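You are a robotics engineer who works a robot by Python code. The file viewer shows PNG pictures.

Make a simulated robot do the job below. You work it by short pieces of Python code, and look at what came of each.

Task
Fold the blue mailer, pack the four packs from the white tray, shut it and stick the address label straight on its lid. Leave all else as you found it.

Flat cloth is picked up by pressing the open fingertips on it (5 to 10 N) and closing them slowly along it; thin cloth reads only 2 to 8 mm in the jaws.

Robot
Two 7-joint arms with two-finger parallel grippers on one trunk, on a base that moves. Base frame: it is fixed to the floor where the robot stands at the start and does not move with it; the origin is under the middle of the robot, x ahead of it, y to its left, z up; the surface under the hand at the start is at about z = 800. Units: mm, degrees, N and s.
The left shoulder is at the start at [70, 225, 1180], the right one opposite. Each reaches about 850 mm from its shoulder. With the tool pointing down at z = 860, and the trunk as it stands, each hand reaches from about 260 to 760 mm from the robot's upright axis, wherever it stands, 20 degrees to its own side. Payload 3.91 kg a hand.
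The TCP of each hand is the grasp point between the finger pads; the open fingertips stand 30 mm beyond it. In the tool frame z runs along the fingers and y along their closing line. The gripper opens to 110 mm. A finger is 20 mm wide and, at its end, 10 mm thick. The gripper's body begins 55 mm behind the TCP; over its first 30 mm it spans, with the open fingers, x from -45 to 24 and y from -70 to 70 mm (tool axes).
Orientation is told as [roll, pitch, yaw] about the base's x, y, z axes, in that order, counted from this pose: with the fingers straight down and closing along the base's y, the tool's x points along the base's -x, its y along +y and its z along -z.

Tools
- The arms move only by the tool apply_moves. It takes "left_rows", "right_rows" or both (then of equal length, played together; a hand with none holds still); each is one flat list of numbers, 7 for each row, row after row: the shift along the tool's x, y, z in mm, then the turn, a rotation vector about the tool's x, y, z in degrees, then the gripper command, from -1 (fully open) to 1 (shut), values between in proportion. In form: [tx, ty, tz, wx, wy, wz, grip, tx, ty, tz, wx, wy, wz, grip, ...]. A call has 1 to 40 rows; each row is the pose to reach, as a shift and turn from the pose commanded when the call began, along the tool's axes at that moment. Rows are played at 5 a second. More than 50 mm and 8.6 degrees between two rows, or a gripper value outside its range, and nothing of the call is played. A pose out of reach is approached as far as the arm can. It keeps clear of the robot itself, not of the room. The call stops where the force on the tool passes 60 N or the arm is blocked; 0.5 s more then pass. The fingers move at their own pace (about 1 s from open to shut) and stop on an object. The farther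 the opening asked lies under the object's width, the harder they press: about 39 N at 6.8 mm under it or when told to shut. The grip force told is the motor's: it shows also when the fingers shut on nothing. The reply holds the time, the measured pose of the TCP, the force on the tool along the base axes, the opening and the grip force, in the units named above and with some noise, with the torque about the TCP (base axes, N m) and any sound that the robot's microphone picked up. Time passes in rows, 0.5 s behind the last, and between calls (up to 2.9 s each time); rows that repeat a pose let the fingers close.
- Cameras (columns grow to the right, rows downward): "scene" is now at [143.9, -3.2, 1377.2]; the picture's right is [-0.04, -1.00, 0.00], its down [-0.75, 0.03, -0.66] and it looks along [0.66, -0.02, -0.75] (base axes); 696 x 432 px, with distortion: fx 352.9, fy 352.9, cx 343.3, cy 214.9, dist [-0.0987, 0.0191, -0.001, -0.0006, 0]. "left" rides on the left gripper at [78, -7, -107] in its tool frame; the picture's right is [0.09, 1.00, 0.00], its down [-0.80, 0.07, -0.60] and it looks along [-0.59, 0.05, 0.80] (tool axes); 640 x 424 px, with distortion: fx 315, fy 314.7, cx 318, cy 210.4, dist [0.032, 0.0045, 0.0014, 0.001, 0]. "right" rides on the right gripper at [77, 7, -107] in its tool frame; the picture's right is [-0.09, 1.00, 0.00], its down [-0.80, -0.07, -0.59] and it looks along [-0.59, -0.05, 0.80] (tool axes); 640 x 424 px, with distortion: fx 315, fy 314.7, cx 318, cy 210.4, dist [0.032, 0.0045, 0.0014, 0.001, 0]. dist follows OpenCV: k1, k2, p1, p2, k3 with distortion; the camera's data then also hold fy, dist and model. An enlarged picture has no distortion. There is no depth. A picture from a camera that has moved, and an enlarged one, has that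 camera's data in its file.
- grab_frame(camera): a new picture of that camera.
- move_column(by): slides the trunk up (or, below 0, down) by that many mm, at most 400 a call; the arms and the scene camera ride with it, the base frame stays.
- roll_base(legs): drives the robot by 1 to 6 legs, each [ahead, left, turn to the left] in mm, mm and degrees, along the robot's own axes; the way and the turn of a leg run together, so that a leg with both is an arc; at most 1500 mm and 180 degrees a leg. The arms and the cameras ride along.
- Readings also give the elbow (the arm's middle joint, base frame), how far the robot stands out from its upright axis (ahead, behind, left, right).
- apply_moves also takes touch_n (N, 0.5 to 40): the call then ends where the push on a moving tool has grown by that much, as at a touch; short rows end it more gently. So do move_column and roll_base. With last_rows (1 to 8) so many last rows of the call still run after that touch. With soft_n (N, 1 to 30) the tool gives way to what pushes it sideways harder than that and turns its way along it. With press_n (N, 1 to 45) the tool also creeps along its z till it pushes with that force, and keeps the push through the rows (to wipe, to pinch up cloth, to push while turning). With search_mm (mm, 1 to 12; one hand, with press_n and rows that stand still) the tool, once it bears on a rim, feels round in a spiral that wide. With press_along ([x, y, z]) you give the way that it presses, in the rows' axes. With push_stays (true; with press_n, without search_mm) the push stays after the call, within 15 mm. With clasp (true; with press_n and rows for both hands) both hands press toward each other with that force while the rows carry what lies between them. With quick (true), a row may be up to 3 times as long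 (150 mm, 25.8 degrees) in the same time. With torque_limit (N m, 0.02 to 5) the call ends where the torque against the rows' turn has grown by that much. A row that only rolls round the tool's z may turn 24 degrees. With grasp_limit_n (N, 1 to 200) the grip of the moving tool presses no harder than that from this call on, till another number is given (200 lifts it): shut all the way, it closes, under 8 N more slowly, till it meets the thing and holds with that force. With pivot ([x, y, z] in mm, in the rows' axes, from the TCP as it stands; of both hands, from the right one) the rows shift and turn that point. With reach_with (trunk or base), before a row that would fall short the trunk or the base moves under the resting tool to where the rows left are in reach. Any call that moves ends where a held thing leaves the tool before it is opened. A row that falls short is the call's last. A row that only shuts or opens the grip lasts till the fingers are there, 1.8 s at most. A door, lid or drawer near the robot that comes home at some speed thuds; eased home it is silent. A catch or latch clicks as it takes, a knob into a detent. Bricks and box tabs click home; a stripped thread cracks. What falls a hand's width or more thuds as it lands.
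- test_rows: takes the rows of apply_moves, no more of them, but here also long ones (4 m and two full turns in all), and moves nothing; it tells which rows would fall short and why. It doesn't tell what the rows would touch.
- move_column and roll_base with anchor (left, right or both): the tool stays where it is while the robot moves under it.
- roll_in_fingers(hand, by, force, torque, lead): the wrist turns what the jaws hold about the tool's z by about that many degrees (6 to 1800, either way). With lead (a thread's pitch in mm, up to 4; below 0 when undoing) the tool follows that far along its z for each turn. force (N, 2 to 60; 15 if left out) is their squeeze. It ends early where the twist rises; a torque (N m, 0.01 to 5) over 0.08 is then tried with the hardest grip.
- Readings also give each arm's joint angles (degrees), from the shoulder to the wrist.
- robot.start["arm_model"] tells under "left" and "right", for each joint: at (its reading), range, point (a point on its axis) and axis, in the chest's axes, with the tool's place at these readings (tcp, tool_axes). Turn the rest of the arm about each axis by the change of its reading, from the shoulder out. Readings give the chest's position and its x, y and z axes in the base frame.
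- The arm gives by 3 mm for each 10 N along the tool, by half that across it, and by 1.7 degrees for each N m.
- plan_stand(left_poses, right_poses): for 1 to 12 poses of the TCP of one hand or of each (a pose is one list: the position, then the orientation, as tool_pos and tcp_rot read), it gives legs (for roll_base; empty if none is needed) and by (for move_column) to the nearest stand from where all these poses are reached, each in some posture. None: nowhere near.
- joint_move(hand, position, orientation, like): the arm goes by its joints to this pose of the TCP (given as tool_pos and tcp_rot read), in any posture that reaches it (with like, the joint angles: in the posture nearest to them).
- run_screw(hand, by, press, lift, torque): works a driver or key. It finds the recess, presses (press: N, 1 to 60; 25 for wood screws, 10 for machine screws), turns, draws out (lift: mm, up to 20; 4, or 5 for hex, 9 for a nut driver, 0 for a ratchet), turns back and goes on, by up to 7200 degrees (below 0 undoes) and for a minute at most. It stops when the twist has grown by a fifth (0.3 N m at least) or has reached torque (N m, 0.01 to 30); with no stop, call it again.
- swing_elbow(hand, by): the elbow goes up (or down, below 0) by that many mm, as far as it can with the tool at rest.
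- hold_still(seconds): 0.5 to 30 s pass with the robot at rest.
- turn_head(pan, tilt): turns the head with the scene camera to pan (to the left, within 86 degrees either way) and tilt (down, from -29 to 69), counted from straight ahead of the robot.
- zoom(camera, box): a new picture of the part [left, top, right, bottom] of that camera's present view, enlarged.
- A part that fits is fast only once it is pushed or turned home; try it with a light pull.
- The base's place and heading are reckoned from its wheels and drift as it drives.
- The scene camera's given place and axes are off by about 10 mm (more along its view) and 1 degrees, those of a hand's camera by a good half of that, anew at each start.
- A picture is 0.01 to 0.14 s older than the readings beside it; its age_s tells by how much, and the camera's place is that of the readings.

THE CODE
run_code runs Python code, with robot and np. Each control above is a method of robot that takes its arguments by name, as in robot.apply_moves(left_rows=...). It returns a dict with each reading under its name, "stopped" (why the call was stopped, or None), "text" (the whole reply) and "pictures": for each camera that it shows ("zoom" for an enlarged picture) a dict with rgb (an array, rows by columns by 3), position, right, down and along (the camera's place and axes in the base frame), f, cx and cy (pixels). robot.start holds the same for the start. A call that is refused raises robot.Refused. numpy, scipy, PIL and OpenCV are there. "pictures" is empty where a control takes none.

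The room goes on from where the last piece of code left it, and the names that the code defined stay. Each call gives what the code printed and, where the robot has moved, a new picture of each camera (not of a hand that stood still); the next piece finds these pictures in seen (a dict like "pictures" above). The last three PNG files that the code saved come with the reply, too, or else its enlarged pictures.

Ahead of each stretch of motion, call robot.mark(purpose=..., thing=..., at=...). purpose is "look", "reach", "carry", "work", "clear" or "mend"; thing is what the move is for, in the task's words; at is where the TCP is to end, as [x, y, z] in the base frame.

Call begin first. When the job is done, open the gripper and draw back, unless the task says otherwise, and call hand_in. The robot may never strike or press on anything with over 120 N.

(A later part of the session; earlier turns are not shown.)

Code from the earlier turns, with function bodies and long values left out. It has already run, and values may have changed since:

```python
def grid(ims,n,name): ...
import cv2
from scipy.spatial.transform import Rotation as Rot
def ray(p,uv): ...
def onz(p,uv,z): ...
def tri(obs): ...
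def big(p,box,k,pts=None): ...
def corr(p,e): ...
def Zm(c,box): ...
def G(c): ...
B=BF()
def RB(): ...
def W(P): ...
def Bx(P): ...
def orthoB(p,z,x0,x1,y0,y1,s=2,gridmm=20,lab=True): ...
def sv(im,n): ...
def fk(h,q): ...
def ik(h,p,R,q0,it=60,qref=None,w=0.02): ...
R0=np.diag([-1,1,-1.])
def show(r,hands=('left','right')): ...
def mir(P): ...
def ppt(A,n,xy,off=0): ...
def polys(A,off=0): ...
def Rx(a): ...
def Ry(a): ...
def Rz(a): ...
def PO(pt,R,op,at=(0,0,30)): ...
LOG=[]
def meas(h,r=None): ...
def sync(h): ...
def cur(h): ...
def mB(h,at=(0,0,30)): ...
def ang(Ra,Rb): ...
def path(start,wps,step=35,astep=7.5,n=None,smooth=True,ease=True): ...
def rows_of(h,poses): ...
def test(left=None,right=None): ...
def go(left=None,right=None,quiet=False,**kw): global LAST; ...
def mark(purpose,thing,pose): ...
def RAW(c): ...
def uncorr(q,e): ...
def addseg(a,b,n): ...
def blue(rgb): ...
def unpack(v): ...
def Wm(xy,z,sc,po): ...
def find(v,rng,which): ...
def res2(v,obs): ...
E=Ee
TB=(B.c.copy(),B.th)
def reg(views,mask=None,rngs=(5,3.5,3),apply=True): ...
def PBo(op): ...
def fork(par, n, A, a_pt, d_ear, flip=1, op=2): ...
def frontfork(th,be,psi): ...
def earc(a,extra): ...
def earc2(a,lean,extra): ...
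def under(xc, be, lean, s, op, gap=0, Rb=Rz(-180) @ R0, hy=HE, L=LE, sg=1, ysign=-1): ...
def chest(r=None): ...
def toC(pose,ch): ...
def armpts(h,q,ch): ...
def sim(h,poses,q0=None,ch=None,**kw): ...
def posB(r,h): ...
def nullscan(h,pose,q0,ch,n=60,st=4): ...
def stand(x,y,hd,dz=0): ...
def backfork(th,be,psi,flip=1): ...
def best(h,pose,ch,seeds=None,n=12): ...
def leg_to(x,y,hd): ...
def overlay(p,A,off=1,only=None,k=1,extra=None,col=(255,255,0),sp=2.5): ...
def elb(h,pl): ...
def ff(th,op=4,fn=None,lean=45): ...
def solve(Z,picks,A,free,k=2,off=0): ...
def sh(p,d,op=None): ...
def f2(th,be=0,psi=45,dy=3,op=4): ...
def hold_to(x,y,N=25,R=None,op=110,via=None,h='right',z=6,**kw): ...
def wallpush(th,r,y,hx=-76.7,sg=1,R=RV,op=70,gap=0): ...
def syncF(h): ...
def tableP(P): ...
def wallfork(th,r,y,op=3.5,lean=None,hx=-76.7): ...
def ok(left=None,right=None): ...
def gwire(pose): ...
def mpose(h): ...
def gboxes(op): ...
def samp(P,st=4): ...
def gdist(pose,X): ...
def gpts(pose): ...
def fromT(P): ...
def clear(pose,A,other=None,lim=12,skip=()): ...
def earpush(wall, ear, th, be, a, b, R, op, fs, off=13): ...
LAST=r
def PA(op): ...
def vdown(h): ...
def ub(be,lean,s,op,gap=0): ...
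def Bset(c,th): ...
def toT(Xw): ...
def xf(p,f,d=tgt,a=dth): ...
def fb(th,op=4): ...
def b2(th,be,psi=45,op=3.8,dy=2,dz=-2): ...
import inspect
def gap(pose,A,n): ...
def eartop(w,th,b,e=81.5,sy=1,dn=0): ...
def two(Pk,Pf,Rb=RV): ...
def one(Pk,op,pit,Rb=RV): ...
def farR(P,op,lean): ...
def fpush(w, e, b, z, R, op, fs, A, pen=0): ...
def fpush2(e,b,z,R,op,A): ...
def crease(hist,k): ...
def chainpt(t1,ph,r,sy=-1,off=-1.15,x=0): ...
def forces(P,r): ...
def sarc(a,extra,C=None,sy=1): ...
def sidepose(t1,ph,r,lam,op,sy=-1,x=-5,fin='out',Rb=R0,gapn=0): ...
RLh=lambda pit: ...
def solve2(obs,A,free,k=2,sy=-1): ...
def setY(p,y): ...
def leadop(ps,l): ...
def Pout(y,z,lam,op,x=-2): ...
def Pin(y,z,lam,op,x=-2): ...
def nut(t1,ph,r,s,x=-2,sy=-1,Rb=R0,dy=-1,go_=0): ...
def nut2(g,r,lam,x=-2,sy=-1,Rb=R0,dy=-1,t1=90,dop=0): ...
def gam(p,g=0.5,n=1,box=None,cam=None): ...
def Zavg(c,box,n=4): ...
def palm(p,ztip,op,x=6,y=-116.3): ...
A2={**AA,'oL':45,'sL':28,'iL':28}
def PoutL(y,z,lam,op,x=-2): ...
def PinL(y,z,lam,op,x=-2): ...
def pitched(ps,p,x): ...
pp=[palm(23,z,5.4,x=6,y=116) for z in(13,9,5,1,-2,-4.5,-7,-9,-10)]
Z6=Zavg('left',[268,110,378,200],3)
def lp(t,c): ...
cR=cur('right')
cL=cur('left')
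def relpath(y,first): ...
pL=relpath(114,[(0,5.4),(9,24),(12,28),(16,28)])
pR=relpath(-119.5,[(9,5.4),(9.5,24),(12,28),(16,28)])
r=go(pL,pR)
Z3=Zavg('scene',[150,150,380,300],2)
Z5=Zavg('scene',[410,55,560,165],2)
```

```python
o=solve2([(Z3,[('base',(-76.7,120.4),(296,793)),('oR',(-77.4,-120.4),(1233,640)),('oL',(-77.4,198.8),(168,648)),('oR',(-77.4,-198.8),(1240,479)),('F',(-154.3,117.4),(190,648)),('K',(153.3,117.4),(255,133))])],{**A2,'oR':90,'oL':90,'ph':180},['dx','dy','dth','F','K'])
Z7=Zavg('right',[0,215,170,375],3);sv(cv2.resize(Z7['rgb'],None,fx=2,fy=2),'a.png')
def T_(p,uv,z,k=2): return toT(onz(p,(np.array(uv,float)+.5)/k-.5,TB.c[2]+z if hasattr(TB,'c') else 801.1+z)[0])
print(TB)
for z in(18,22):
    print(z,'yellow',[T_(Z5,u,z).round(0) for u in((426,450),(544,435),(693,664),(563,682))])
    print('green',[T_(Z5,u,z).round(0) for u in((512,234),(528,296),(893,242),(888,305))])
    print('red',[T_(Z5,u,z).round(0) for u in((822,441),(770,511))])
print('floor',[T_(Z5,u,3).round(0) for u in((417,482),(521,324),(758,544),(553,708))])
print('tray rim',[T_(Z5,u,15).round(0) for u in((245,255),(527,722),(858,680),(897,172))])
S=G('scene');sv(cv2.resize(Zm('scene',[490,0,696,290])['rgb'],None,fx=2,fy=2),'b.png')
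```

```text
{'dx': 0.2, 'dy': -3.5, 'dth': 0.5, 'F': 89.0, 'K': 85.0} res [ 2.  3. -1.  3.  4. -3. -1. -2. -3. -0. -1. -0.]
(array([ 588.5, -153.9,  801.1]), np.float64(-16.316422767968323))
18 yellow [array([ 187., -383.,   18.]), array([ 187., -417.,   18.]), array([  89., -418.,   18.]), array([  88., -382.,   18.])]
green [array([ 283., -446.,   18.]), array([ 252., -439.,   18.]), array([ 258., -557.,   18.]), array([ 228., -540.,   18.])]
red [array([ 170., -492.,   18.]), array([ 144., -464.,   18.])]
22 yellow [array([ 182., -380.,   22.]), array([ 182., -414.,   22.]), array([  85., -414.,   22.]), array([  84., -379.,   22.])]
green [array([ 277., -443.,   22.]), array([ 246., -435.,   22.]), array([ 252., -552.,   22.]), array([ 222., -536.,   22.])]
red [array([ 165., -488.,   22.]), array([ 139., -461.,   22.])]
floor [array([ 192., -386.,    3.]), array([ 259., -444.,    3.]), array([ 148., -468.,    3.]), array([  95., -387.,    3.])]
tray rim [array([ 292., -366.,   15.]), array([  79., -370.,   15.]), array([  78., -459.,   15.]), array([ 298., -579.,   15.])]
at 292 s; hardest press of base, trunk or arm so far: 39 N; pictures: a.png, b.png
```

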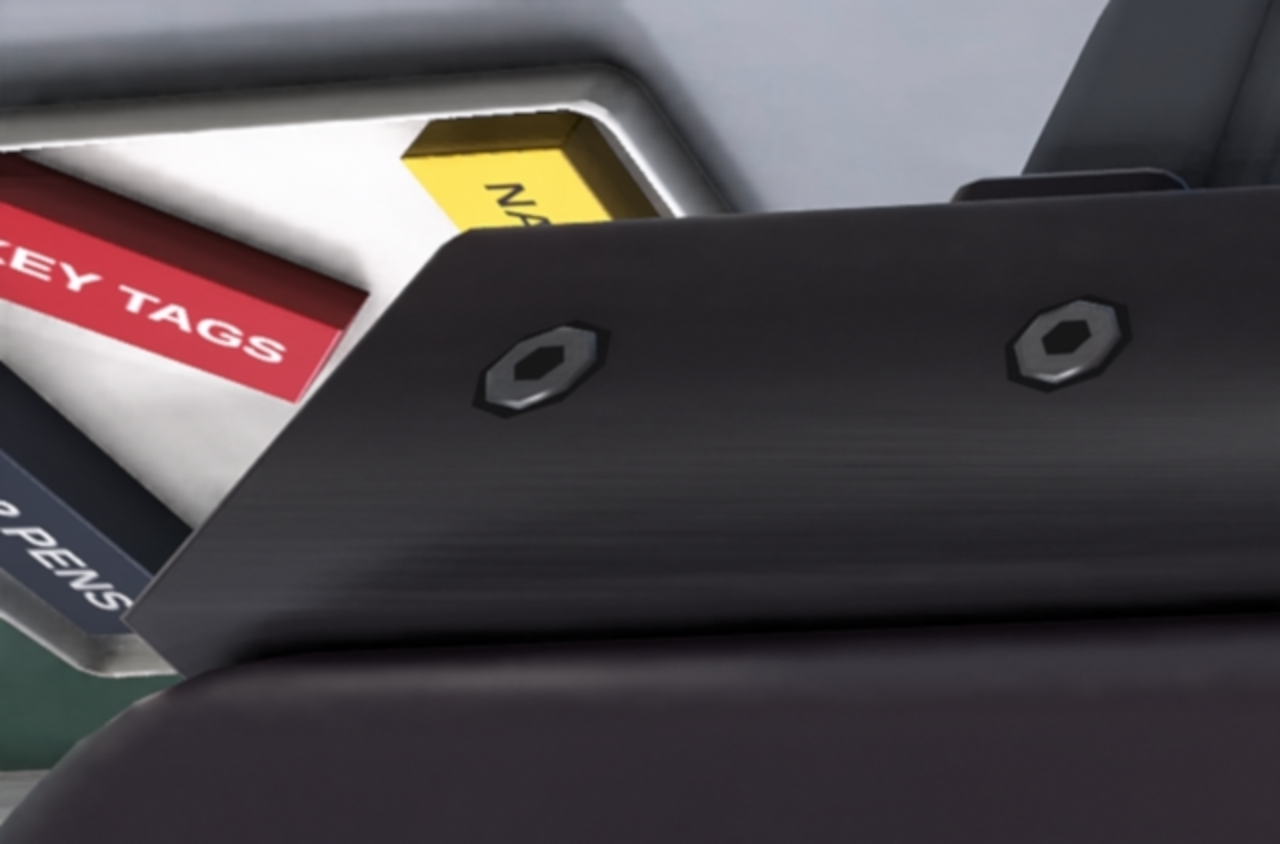

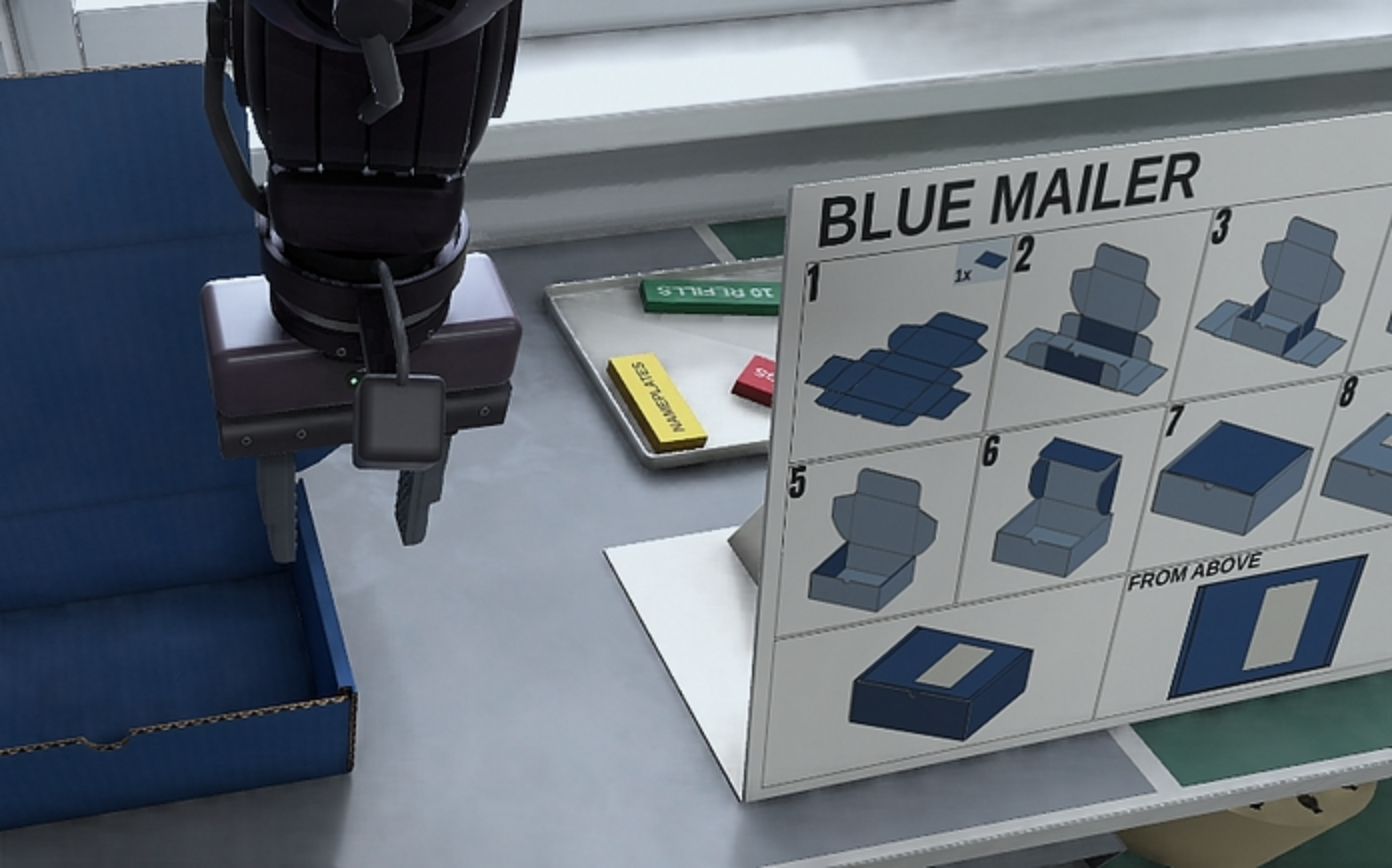

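```python
B.c[:2]=W([0.2,-3.5,0])[:2];B.th+=0.5
hp=lambda u:(np.array(u,float)+.5)/2-.5
for nm,a,b in(('yFR',(693,664),(402,156)),('yFL',(563,682),(565,148)),('rTop',(770,511),(343,329)),('rTop2',(822,441),(296,403)),('rBot',(758,544),(370,293))):
    X,e=tri([(Z5,hp(a)),(Z7,hp(b))]);print(nm,toT(X).round(1),np.round(e,1))
for z in(20,26):
    print(z,'red',[T_(Z7,u,z).round(0) for u in((343,329),(296,403),(0,200),(0,298))])
    print('navy',[T_(Z7,u,z).round(0) for u in((0,447),(150,577),(0,570),(85,632))])
print('navy floor',[T_(Z7,u,3).round(0) for u in((0,362),(192,527))],'red floor',[T_(Z7,u,3).round(0) for u in((30,155),(370,293))])
print('rim',[T_(Z7,u,15).round(0) for u in((595,102),(0,150),(85,672),(0,610))])
ZB=Zm('scene',[490,0,696,290])
print('board bottom',[T_(ZB,u,2).round(0) for u in((745,800),(1392,675))],'plate',T_(ZB,(604,549),3).round(0))
# top edge: in the plane y = left edge
c_,D=ray(ZB,hp((792,187)));c_=toT(c_);D=toT(c_*0+W([0,0,0])+D[0])-toT(W([0,0,0]))
for yy in(-322,-326,-330): print(yy,(c_+D*(yy-c_[1])/D[1]).round(0))
print('table edge',[T_(ZB,u,0).round(0) for u in((800,858),(1392,738))],'back',[T_(ZB,u,0).round(0) for u in((480,252),(780,218))])
print('box centre in T',toT(W([0,0,0])),B.th-TB[1]); print('robot',toT(np.r_[LAST['robot x, y, heading'][:2],801]),LAST['robot x, y, heading'][2]-TB[1])
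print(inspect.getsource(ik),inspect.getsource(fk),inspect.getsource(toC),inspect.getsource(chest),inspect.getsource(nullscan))
print(armpts('right',LAST['right_joint angles'],chest()).round(0))
```

```text
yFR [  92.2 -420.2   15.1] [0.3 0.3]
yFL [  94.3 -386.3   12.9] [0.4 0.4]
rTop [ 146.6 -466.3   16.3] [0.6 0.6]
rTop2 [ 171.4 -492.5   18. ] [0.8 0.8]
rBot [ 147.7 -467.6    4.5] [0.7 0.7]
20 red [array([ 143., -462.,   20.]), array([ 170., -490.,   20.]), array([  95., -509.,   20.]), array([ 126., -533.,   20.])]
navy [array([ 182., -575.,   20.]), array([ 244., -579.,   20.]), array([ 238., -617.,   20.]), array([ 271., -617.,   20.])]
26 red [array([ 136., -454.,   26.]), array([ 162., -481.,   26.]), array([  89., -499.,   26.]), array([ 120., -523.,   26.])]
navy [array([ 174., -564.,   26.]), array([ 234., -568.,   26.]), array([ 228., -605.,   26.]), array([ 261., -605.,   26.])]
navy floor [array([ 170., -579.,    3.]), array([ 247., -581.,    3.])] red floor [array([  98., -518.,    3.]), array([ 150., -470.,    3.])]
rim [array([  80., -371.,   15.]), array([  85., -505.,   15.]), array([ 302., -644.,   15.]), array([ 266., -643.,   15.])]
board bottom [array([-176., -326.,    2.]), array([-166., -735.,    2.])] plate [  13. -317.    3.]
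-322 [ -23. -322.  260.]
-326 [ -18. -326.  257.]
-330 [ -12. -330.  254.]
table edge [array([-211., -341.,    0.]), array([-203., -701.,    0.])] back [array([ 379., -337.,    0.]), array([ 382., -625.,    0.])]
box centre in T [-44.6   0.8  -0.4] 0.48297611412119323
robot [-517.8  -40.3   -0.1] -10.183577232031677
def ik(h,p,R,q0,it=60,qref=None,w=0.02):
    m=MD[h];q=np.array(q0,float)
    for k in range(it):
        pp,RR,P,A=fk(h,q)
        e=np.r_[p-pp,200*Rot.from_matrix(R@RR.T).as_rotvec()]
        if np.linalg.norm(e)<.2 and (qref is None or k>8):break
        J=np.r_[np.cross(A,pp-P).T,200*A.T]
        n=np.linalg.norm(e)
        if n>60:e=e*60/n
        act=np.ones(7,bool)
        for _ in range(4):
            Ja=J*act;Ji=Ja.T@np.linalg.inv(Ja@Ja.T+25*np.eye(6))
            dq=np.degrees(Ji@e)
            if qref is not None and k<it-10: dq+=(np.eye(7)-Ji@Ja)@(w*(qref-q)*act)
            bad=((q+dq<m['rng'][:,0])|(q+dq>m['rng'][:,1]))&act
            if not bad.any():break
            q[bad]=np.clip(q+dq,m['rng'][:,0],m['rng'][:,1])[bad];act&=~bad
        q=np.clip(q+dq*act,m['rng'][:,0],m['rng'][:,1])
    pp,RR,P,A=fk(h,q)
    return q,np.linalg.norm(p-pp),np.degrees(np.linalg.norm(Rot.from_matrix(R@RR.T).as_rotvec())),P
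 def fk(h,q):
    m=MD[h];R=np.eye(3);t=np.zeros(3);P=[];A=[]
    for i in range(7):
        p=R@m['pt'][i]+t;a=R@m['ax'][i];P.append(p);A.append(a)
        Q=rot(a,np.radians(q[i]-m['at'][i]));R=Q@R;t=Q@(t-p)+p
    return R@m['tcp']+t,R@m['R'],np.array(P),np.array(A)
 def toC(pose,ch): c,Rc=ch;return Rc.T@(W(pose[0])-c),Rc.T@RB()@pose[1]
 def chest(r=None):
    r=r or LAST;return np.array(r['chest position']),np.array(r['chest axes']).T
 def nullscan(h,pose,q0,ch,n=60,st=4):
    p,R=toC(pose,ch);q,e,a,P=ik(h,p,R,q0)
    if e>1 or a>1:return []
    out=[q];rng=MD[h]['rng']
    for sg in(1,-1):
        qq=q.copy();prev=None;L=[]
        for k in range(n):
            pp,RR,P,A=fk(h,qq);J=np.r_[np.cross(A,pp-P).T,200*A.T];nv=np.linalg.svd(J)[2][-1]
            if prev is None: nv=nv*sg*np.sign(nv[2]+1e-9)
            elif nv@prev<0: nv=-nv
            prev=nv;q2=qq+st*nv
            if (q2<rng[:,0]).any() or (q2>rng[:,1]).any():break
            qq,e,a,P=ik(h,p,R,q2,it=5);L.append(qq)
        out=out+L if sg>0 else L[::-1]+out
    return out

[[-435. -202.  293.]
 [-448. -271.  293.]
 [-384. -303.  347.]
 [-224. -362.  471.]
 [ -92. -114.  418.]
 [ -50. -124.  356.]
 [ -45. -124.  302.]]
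at 292 s; hardest press of base, trunk or arm so far: 39 N; pictures: 511_zoom.png
```

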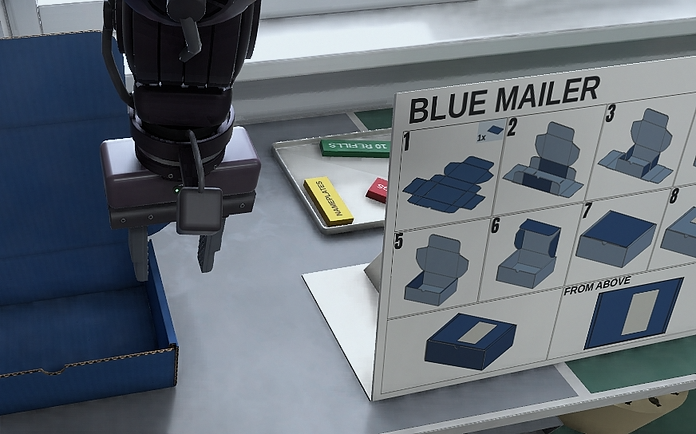

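```python
Zb=Zavg('scene',[230,300,470,432],3);sv(cv2.resize(gam(Zb,.7)['rgb'],None,fx=2,fy=2),'a.png')
print({k:(v if k!='pictures' else '') for k,v in robot.start.items() if k not in('arm_model','pictures','text')}.keys())
print(robot.start['arm_model'].keys(), robot.start['arm_model']['right']['slides'])
Rg=Rz(TB[1])@R0
def wp_(x,y,z,yaw,tilt):
    R=Rz(TB[1])@Ry(-tilt)@Rz(yaw)@R0;p=TB[0]+Rz(TB[1])@[x,y,z]-30*R[:,2]
    return list(map(float,p))+list(map(float,Rot.from_matrix(R@R0).as_euler('xyz',degrees=True)))
for tilt in(0,25):
    try: print(robot.plan_stand(right_poses=[wp_(253,-510,6,76,tilt),wp_(215,-598,6,0,tilt),wp_(141,-403,6,0,tilt)])['text'][:600])
    except Exception as e: print(e)
```

```text
dict_keys(['stopped', 'time', 'left_tool_pos', 'left_tcp_rot', 'left_force', 'left_wrist_torque', 'left_opening', 'left_grip_force', 'left_joint angles', 'left_elbow', 'right_tool_pos', 'right_tcp_rot', 'right_force', 'right_wrist_torque', 'right_opening', 'right_grip_force', 'right_joint angles', 'right_elbow', 'trunk travel left (down, up)', 'robot x, y, heading', 'stands out', 'chest position', 'chest axes', 'head pan, tilt'])
dict_keys(['left', 'right']) [False, False, False, False, False, False, False]
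legs: [[75.0, -300.0, 0.0], [0.0, 0.0, 60.0]]
by: 0.0
legs: [[75.0, -300.0, 0.0], [0.0, 0.0, 30.0]]
by: 0.0
at 292 s; hardest press of base, trunk or arm so far: 39 N; pictures: scene, a.png
```

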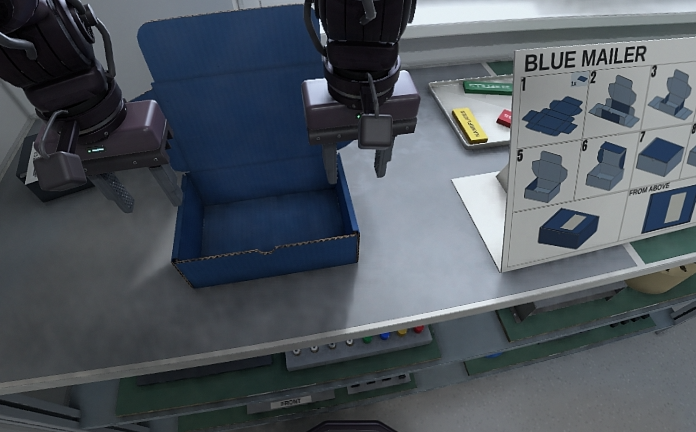

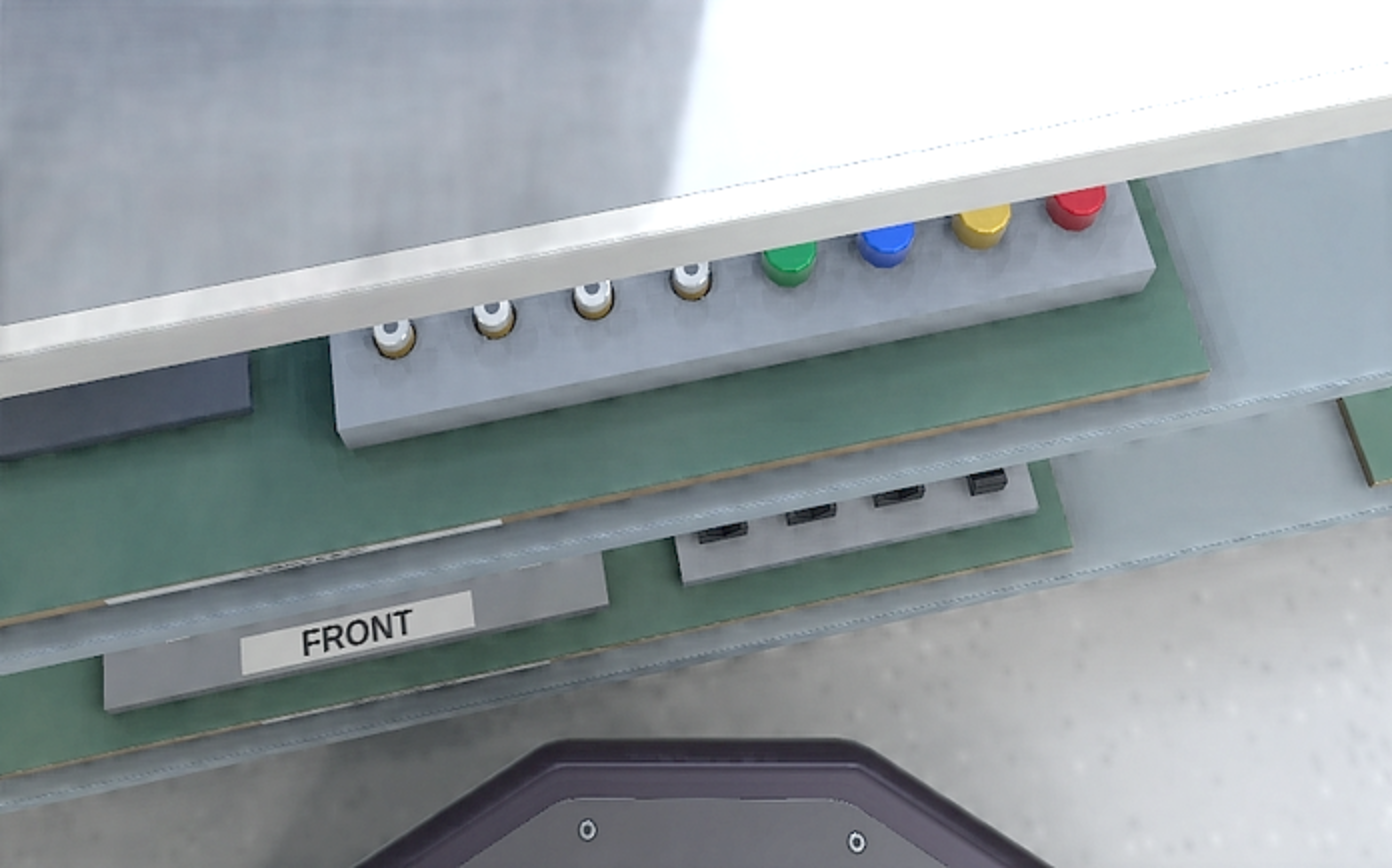

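```python
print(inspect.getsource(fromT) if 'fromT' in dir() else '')
u_,v_=np.meshgrid(np.linspace(0,1,32),np.linspace(0,1,49))
BOARD=np.c_[(-178+163*u_+10*v_).ravel(),(-322-480*v_).ravel(),(260*u_).ravel()]
def segd(a,b,X):
    d=b-a;t=np.clip((X-a)@d/(d@d),0,1);return np.linalg.norm(X-a-t[:,None]*d,axis=1).min()
def armclear(P,X):
    return min(segd(P[1],P[3],X)-58,segd(P[3],P[4],X)-48,segd(P[4],P[5],X)-55,segd(P[5],P[6],X)-50)
def TP(x,y,z,yaw,op=60,tilt=0,az=0):
    R=Rz(TB[1]-B.th)@Rz(az)@Ry(-tilt)@Rz(yaw-az)@R0;return PO(fromT(np.array([[x,y,z]],float))[0],R,op)
def standT(x,y,hd,dz):
    return (TB[0]+Rz(TB[1])@[x+3,y,1180+dz-TB[0][2]],Rz(TB[1]+hd))
BX=fromT(BOARD);q_now=np.array(LAST['right_joint angles'],float)
targets={'green':(253,-510,5,76),'navy':(205,-598,5,0),'red':(126,-512,5,45),'yel':(141,-403,5,0),'boxY':(-27,0,5,90),'boxX':(-45,35,22,0)}
res=[]
for hd in(30,45,60):
  for y in(-200,-280,-360):
    for dz in(-80,-10):
        ch=standT(-515,y,hd,dz);row=[]
        for nm,(x,yy,z,yaw) in targets.items():
            b=None
            for yw in(yaw,yaw+180):
                ps=TP(x,yy,z,yw);p,R=toC(ps,ch)
                for j7 in(-100,20,140):
                    q0=q_now.copy();q0[6]=j7;q,e,a,P=ik('right',p,R,q0,it=70,qref=np.r_[q_now[:6],j7],w=0.03)
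                    if e<1 and a<1:
                        c=armclear(armpts('right',q,ch),BX)
                        if b is None or c>b[0]:b=(c,yw,q)
            row.append(f'{nm}:{b[0]:.0f}' if b else f'{nm}:--')
        print(hd,y,dz,' '.join(row))
```

```text
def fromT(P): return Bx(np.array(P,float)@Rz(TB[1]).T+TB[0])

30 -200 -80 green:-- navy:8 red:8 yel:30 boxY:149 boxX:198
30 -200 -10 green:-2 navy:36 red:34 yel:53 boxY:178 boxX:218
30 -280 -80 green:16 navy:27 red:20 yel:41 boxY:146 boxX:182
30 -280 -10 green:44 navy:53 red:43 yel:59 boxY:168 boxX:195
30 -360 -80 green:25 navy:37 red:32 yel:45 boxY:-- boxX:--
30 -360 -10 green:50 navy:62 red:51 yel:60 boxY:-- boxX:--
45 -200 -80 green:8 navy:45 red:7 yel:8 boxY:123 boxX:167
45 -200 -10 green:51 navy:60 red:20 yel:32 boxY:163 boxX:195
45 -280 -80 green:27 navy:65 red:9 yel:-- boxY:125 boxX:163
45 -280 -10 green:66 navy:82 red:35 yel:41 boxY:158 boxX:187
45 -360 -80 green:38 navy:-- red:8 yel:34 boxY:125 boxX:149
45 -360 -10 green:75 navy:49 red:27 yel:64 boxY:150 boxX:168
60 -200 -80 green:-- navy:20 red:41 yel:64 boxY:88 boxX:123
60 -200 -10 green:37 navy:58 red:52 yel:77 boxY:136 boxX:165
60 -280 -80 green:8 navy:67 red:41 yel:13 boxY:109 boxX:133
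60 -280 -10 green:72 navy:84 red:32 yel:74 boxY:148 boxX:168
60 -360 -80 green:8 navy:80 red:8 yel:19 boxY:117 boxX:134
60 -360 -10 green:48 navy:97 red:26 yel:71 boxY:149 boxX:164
at 292 s; hardest press of base, trunk or arm so far: 39 N; pictures: none, as the robot has not moved
```

```python
ST=(-521,-290,41,20);ch=standT(*ST)
p,R,P,A_=fk('right',q_now);ride=(Bx(ch[0]+ch[1]@p),RB().T@ch[1]@R,50);print(ride[0],Rot.from_matrix(ride[1]@R0).as_euler('xyz',degrees=True))
ABOX={'K':85,'F':89,'eKL':90,'eFL':90,'eKR':90,'eFR':90,'oR':90,'sR':85,'iR':95,'oL':90,'sL':85,'iL':95,'lid':-5}
def simrep(h,pl,q0,ch,A=ABOX,every=1):
    o=sim(h,pl,q0=q0,ch=ch);BX=fromT(BOARD)
    for i,(p,x) in enumerate(zip(pl,o)):
        if i%every==0 or i==len(pl)-1: print((p[0]+30*p[1][:,2]).round(0),'err',round(x[1],1),round(x[2],1),'arm',round(armclear(x[3],BX)),'q',x[0].round(0),clear(p,A,lim=15))
    return o[-1][0]
g=targets['green']
pl1=path(ride,[TP(-40,-200,300,60,56),TP(130,-420,290,70,60),TP(240,-505,150,76,60),TP(253,-510,60,76,56),TP(253,-510,5,76,52)],step=45)
q1=simrep('right',pl1,q_now,ch,every=2)
bx=lambda x,y,z,yaw,op:PO((x,y,z),Rz(yaw)@R0,op)
pl2=path(pl1[-1],[TP(250,-508,60,76,30),TP(190,-450,210,80,30),TP(60,-320,295,84,30),TP(-55,-170,265,88,30),bx(-30,-20,150,90,30),bx(-30,0,85,90,30),bx(-30,0,5,90,30)],step=45)
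q2=simrep('right',pl2,q1,ch,every=2)
pl3=path(pl2[-1],[bx(-30,0,90,90,40),TP(-65,-60,190,80,50),TP(-45,-190,275,60,56),TP(70,-380,300,30,60),TP(190,-580,170,3,60),TP(205,-598,60,0,56),TP(205,-598,5,0,52)],step=45)
q3=simrep('right',pl3,q2,ch,every=2)
```

```text
[-134.8    1.2  275.4] [ 0.2 -5.2 50.9]
[-120.  -17.  254.] err 0.0 0.0 arm 246 q [ 130.   17. -110.  102.  -73.   31.  163.] 
[-90. -64. 272.] err 0.0 0.0 arm 245 q [ 134.   26. -112.  107.  -76.   34.  156.] 
[ -53. -119.  289.] err 0.0 0.0 arm 240 q [ 139.   35. -115.  110.  -80.   36.  144.] 
[ -12. -180.  300.] err 0.0 0.0 arm 202 q [ 147.   43. -125.  111.  -84.   39.  130.] 
[  36. -248.  300.] err 0.0 0.0 arm 168 q [ 159.   49. -142.  111.  -84.   39.  113.] 
[  89. -323.  298.] err 45.5 5.0 arm 148 q [ 159.   57. -147.  106.  -84.   30.  100.] 
[ 142. -391.  294.] err 80.3 9.7 arm 163 q [ 154.   65. -147.   91.  -84.   22.   79.] 
[ 194. -443.  281.] err 76.6 10.7 arm 189 q [ 149.   68. -147.   75.  -84.   19.   59.] 
[ 247. -486.  222.] err 32.1 7.4 arm 169 q [ 143.   71. -147.   64.  -84.   16.   45.] 
[ 280. -508.  153.] err 0.0 0.0 arm 153 q [ 124.   63. -147.   47.  -81.   28.   34.] 
[ 292. -513.   88.] err 0.0 0.0 arm 118 q [ 111.   61. -145.   43.  -71.   33.   37.] 
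[ 293. -513.   30.] err 0.0 0.0 arm 85 q [  99.   60. -143.   40.  -61.   36.   42.] 
[ 293. -513.    5.] err 0.0 0.0 arm 69 q [  94.   59. -142.   39.  -57.   37.   45.] table:5
[ 293. -513.   30.] err 0.0 0.0 arm 85 q [  99.   60. -143.   41.  -61.   36.   42.] 
[ 287. -508.   84.] err 0.0 0.0 arm 117 q [ 111.   63. -145.   45.  -70.   31.   38.] 
[ 268. -489.  145.] err 0.0 0.0 arm 151 q [ 126.   66. -145.   54.  -81.   24.   36.] 
[ 236. -458.  203.] err 23.1 3.6 arm 172 q [ 139.   68. -147.   67.  -84.   19.   43.] 
[ 195. -418.  248.] err 56.6 5.0 arm 183 q [ 143.   63. -147.   75.  -84.   24.   52.] 
[ 139. -362.  286.] err 58.3 7.6 arm 155 q [ 154.   62. -147.   94.  -84.   24.   69.] 
[  83. -300.  294.] err 26.6 3.3 arm 150 q [ 159.   55. -147.  106.  -84.   32.   82.] 
[  22. -233.  283.] err 0.0 0.0 arm 158 q [ 157.   47. -141.  114.  -80.   38.   95.] 
[ -13. -166.  264.] err 0.0 0.0 arm 184 q [ 148.   38. -134.  113.  -72.   38.  107.] 
[-24. -94. 226.] err 0.0 0.0 arm 218 q [ 137.   27. -130.  105.  -65.   36.  113.] 
[-29. -35. 173.] err 0.0 0.0 arm 234 q [ 127.   17. -130.   95.  -60.   33.  115.] 
[-30.  -5. 116.] err 0.0 0.0 arm 214 q [ 118.   11. -131.   88.  -56.   29.  115.] 
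[-30.   0.  56.] err 0.0 0.0 arm 190 q [ 111.    9. -133.   84.  -52.   25.  116.] 
[-30.   0.   5.] err 0.0 0.0 arm 168 q [ 105.    7. -136.   80.  -49.   21.  115.] base/f+:3 F/body:10 table:5
[-30.   0.  31.] err 0.0 0.0 arm 179 q [ 108.    8. -135.   82.  -50.   23.  116.] 
[-30.   0.  86.] err 0.0 0.0 arm 203 q [ 115.   10. -132.   85.  -54.   27.  116.] 
[-27. -22. 145.] err 0.0 0.0 arm 223 q [ 122.   15. -130.   91.  -59.   31.  120.] 
[-19. -70. 200.] err 0.0 0.0 arm 227 q [ 131.   24. -129.  100.  -65.   33.  123.] 
[ -12. -135.  251.] err 0.0 0.0 arm 197 q [ 141.   35. -129.  108.  -72.   36.  128.] 
[   3. -208.  279.] err 0.0 0.0 arm 168 q [ 151.   46. -133.  114.  -81.   37.  129.] 
[  43. -282.  293.] err 10.6 1.0 arm 150 q [ 163.   53. -147.  114.  -84.   36.  127.] 
[  96. -357.  300.] err 74.0 7.0 arm 143 q [ 159.   61. -147.  104.  -84.   27.  128.] 
[ 139. -430.  292.] err 107.8 10.8 arm 165 q [ 153.   69. -147.   87.  -84.   19.  117.] 
[ 183. -505.  255.] err 102.8 8.9 arm 165 q [ 145.   73. -147.   67.  -84.   15.  103.] 
[ 216. -562.  205.] err 91.1 15.0 arm 168 q [ 148.   73. -147.   53.  -84.   17.   97.] 
[ 234. -588.  153.] err 27.5 1.3 arm 132 q [ 133.   76. -147.   49.  -84.   17.   98.] 
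[ 243. -600.   87.] err 0.0 0.0 arm 104 q [ 127.   79. -147.   52.  -78.   17.  101.] 
[ 245. -601.   30.] err 0.0 0.0 arm 77 q [ 114.   77. -147.   51.  -66.   24.  108.] 
[ 245. -601.    5.] err 0.0 0.0 arm 64 q [ 108.   76. -147.   51.  -60.   27.  111.] table:5
at 292 s; hardest press of base, trunk or arm so far: 39 N; pictures: none, as the robot has not moved
```

```python
sb=fromT(np.array([[ST[0],ST[1],0.]]))[0];leg=leg_to(sb[0],sb[1],ST[2]+TB[1]-B.th);print(leg)
mark("reach","packs in the white tray",ride)
r=robot.move_column(by=100);LAST=r;print(r['stopped'],r['chest position'])
r=robot.roll_base(legs=[leg]);LAST=r;LOG.append(r);sync('left');sync('right');show(r)
print('robot',toT(np.r_[LAST['robot x, y, heading'][:2],801]),LAST['robot x, y, heading'][2]-TB[1])
S=G('scene');sv(overlay(S,ABOX,k=2,only=['base','F','K','oL','sL','oR','sR','lid','tuck','dL','dR'],extra=[fromT(BOARD[[0,31,-1,-32]])]),'c.png')
```

```text
[-71.7399260256546, -248.02670185556224, 51.18357723203168]
None [84.8, -49.4, 1194.1]
t 296.2 stopped: None
l tcp [-340.3  176.1  265.3] tip [-339.1  177.6  235.4] rpyB [ 0.  -3.6 52.5] F [-0.1 -0.4 -0.1] T [-0.01, -0.0, -0.02] op 50.4 gf 0.0
   q [145.5, 53.3, -127.6, 122.6, -80.9, 27.2, 161.4] elbow [-645.3  182.9  544.3]
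r tcp [-138.6   22.9  265.2] tip [-137.3   24.8  235.3] rpyB [ 0.1 -4.3 53. ] F [-0.4  0.1  0.3] T [-0.05, 0.01, 0.03] op 50.1 gf 0.0
   q [128.1, 12.5, -109.2, 99.1, -72.4, 30.6, 165.7] elbow [ -67.  -274.8  571.1]
  > hardest press of base, trunk or arm so far: 39 N
  > stops so far: 3
robot [-518.9 -290.    -0.1] 42.91642276796833
at 296 s; hardest press of base, trunk or arm so far: 39 N; pictures: scene, right, left, c.png
```

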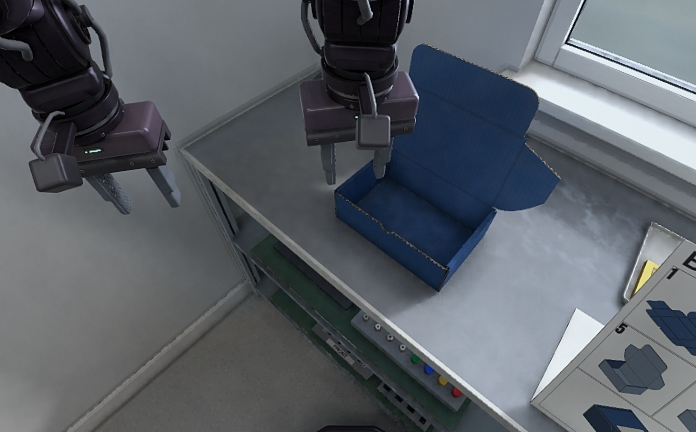

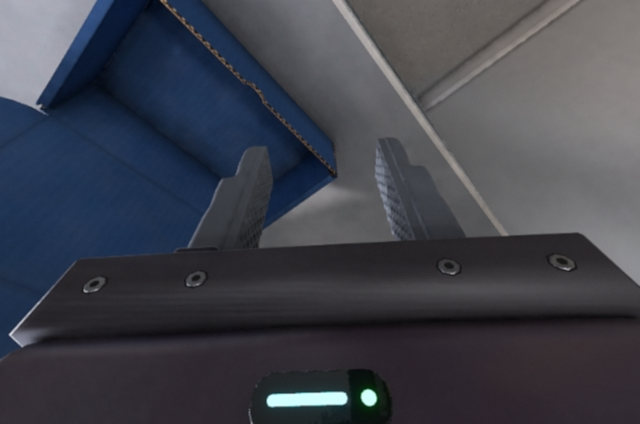

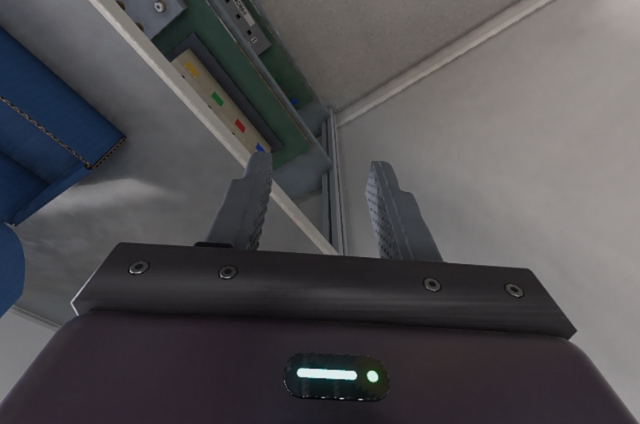

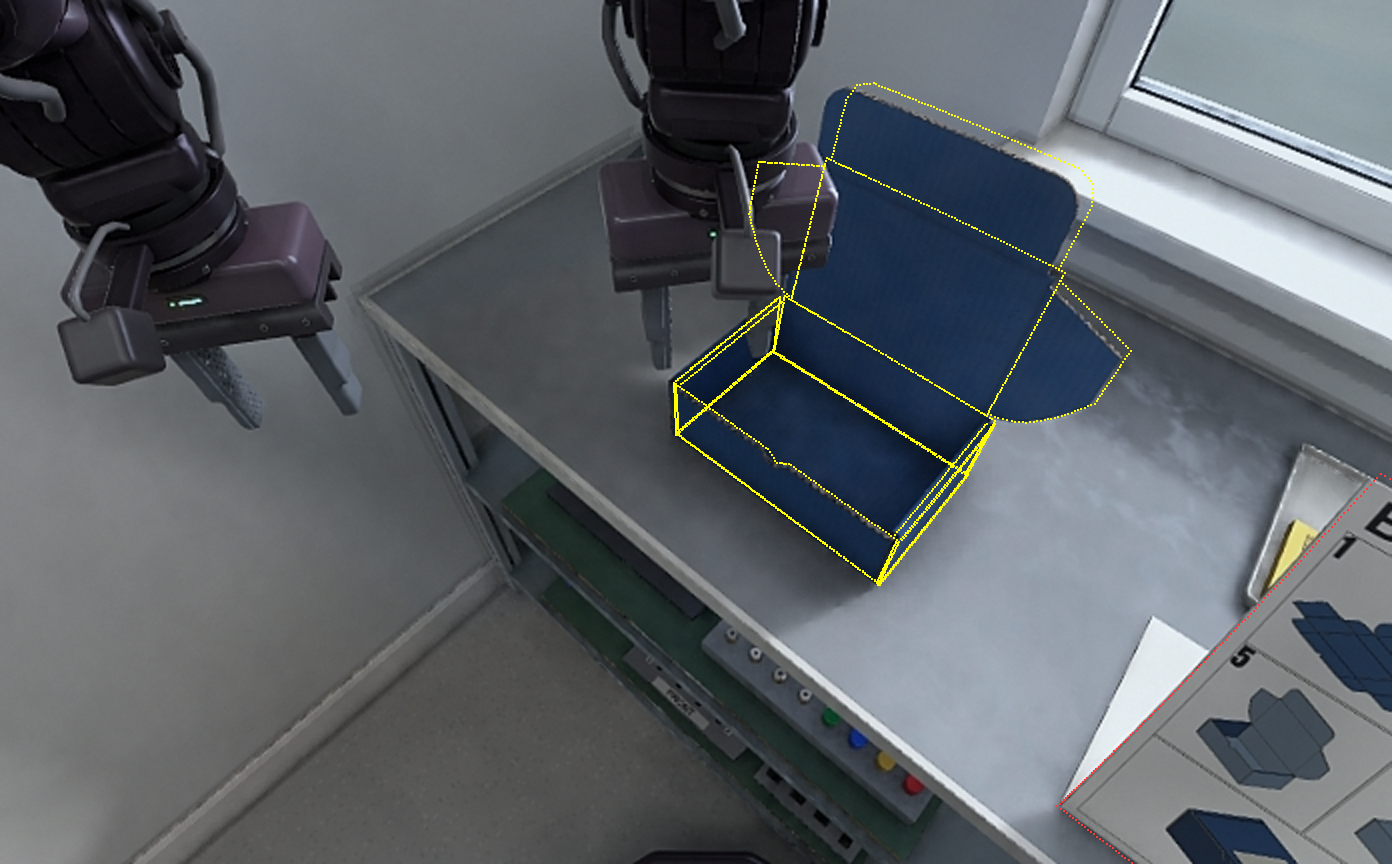

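```python
Z3=Zavg('scene',[320,130,570,300],2);ZR=G('right')
sv(overlay(gam(Z3),ABOX,k=2,only=['base','F','K','oL','sL','oR','sR','lid','dR']),'a.png');sv(overlay(gam(ZR),ABOX,k=2,only=['base','F','K','oL','sL','oR','sR','lid','dR']),'b.png')
ABOX['lid']=-2
hovT=TP(225,-515,150,76,60,tilt=0)
pl1=path(cur('right'),[TP(-70,-170,250,60,56,tilt=10,az=30),TP(50,-300,250,68,60,tilt=18,az=15),TP(170,-450,215,74,60,tilt=12),hovT],step=45)
q1=simrep('right',pl1,LAST['right_joint angles'],chest());test(right=pl1)
```

```text
[-126.   -1.  238.] err 0.0 0.0 arm 235 q [ 129.   17. -110.  103.  -73.   30.  164.] 
[-113.  -29.  241.] err 0.0 0.0 arm 233 q [ 131.   23. -110.  109.  -74.   29.  162.] 
[-97. -60. 244.] err 0.0 0.0 arm 230 q [ 133.   29. -111.  115.  -75.   28.  160.] 
[-78. -93. 247.] err 0.0 0.0 arm 227 q [ 136.   35. -113.  119.  -76.   27.  156.] 
[ -56. -127.  249.] err 0.0 0.0 arm 210 q [ 139.   43. -115.  124.  -78.   26.  151.] 
[ -33. -162.  250.] err 0.0 0.0 arm 178 q [ 142.   51. -118.  127.  -81.   24.  144.] 
[  -5. -198.  250.] err 0.2 0.0 arm 148 q [ 150.   57. -127.  129.  -82.   22.  136.] 
[  26. -233.  251.] err 0.1 0.0 arm 123 q [ 160.   62. -138.  129.  -83.   19.  126.] 
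[  60. -267.  251.] err 10.0 0.5 arm 107 q [ 166.   65. -147.  127.  -84.   15.  116.] 
[  92. -302.  250.] err 54.4 5.8 arm 119 q [ 170.   70. -147.  126.  -84.   10.  110.] board/f+:30
[ 121. -338.  247.] err 75.6 14.4 arm 117 q [ 170.   82. -147.  115.  -84.    3.   92.] 
[ 149. -374.  241.] err 84.2 18.5 arm 97 q [ 170.   93. -147.  104.  -84.   -5.   73.] 
[ 175. -408.  232.] err 87.4 18.5 arm 81 q [ 170.   97. -147.   96.  -84.  -11.   59.] 
[ 199. -439.  221.] err 0.0 0.0 arm 132 q [ 15. 115. -17.  99. -76.  15.  66.] 
[ 220. -464.  209.] err 0.1 0.0 arm 147 q [  8. 114. -15.  90. -76.  18.  58.] 
[ 237. -485.  191.] err 0.2 0.0 arm 162 q [ -4. 114. -10.  80. -75.  22.  51.] 
[ 252. -503.  170.] err 0.1 0.0 arm 177 q [-18. 115.  -5.  70. -73.  29.  46.] 
[ 265. -518.  150.] err 0.1 0.0 arm 169 q [-32. 117.  -1.  61. -70.  37.  43.] 
test: right hand would fall short: row 9, 10, 11, 12, 13, 14, 15, 16, 17, 18 (row 9: joint 1, 3, 5 at its end (1 is at the shoulder); short by 18.0 mm and 1.0 degrees; another posture of the arm reaches the last pose; with reach_with the robot looks for a place from which the rows are in reach)
at 296 s; hardest press of base, trunk or arm so far: 39 N; pictures: scene, a.png, b.png
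```

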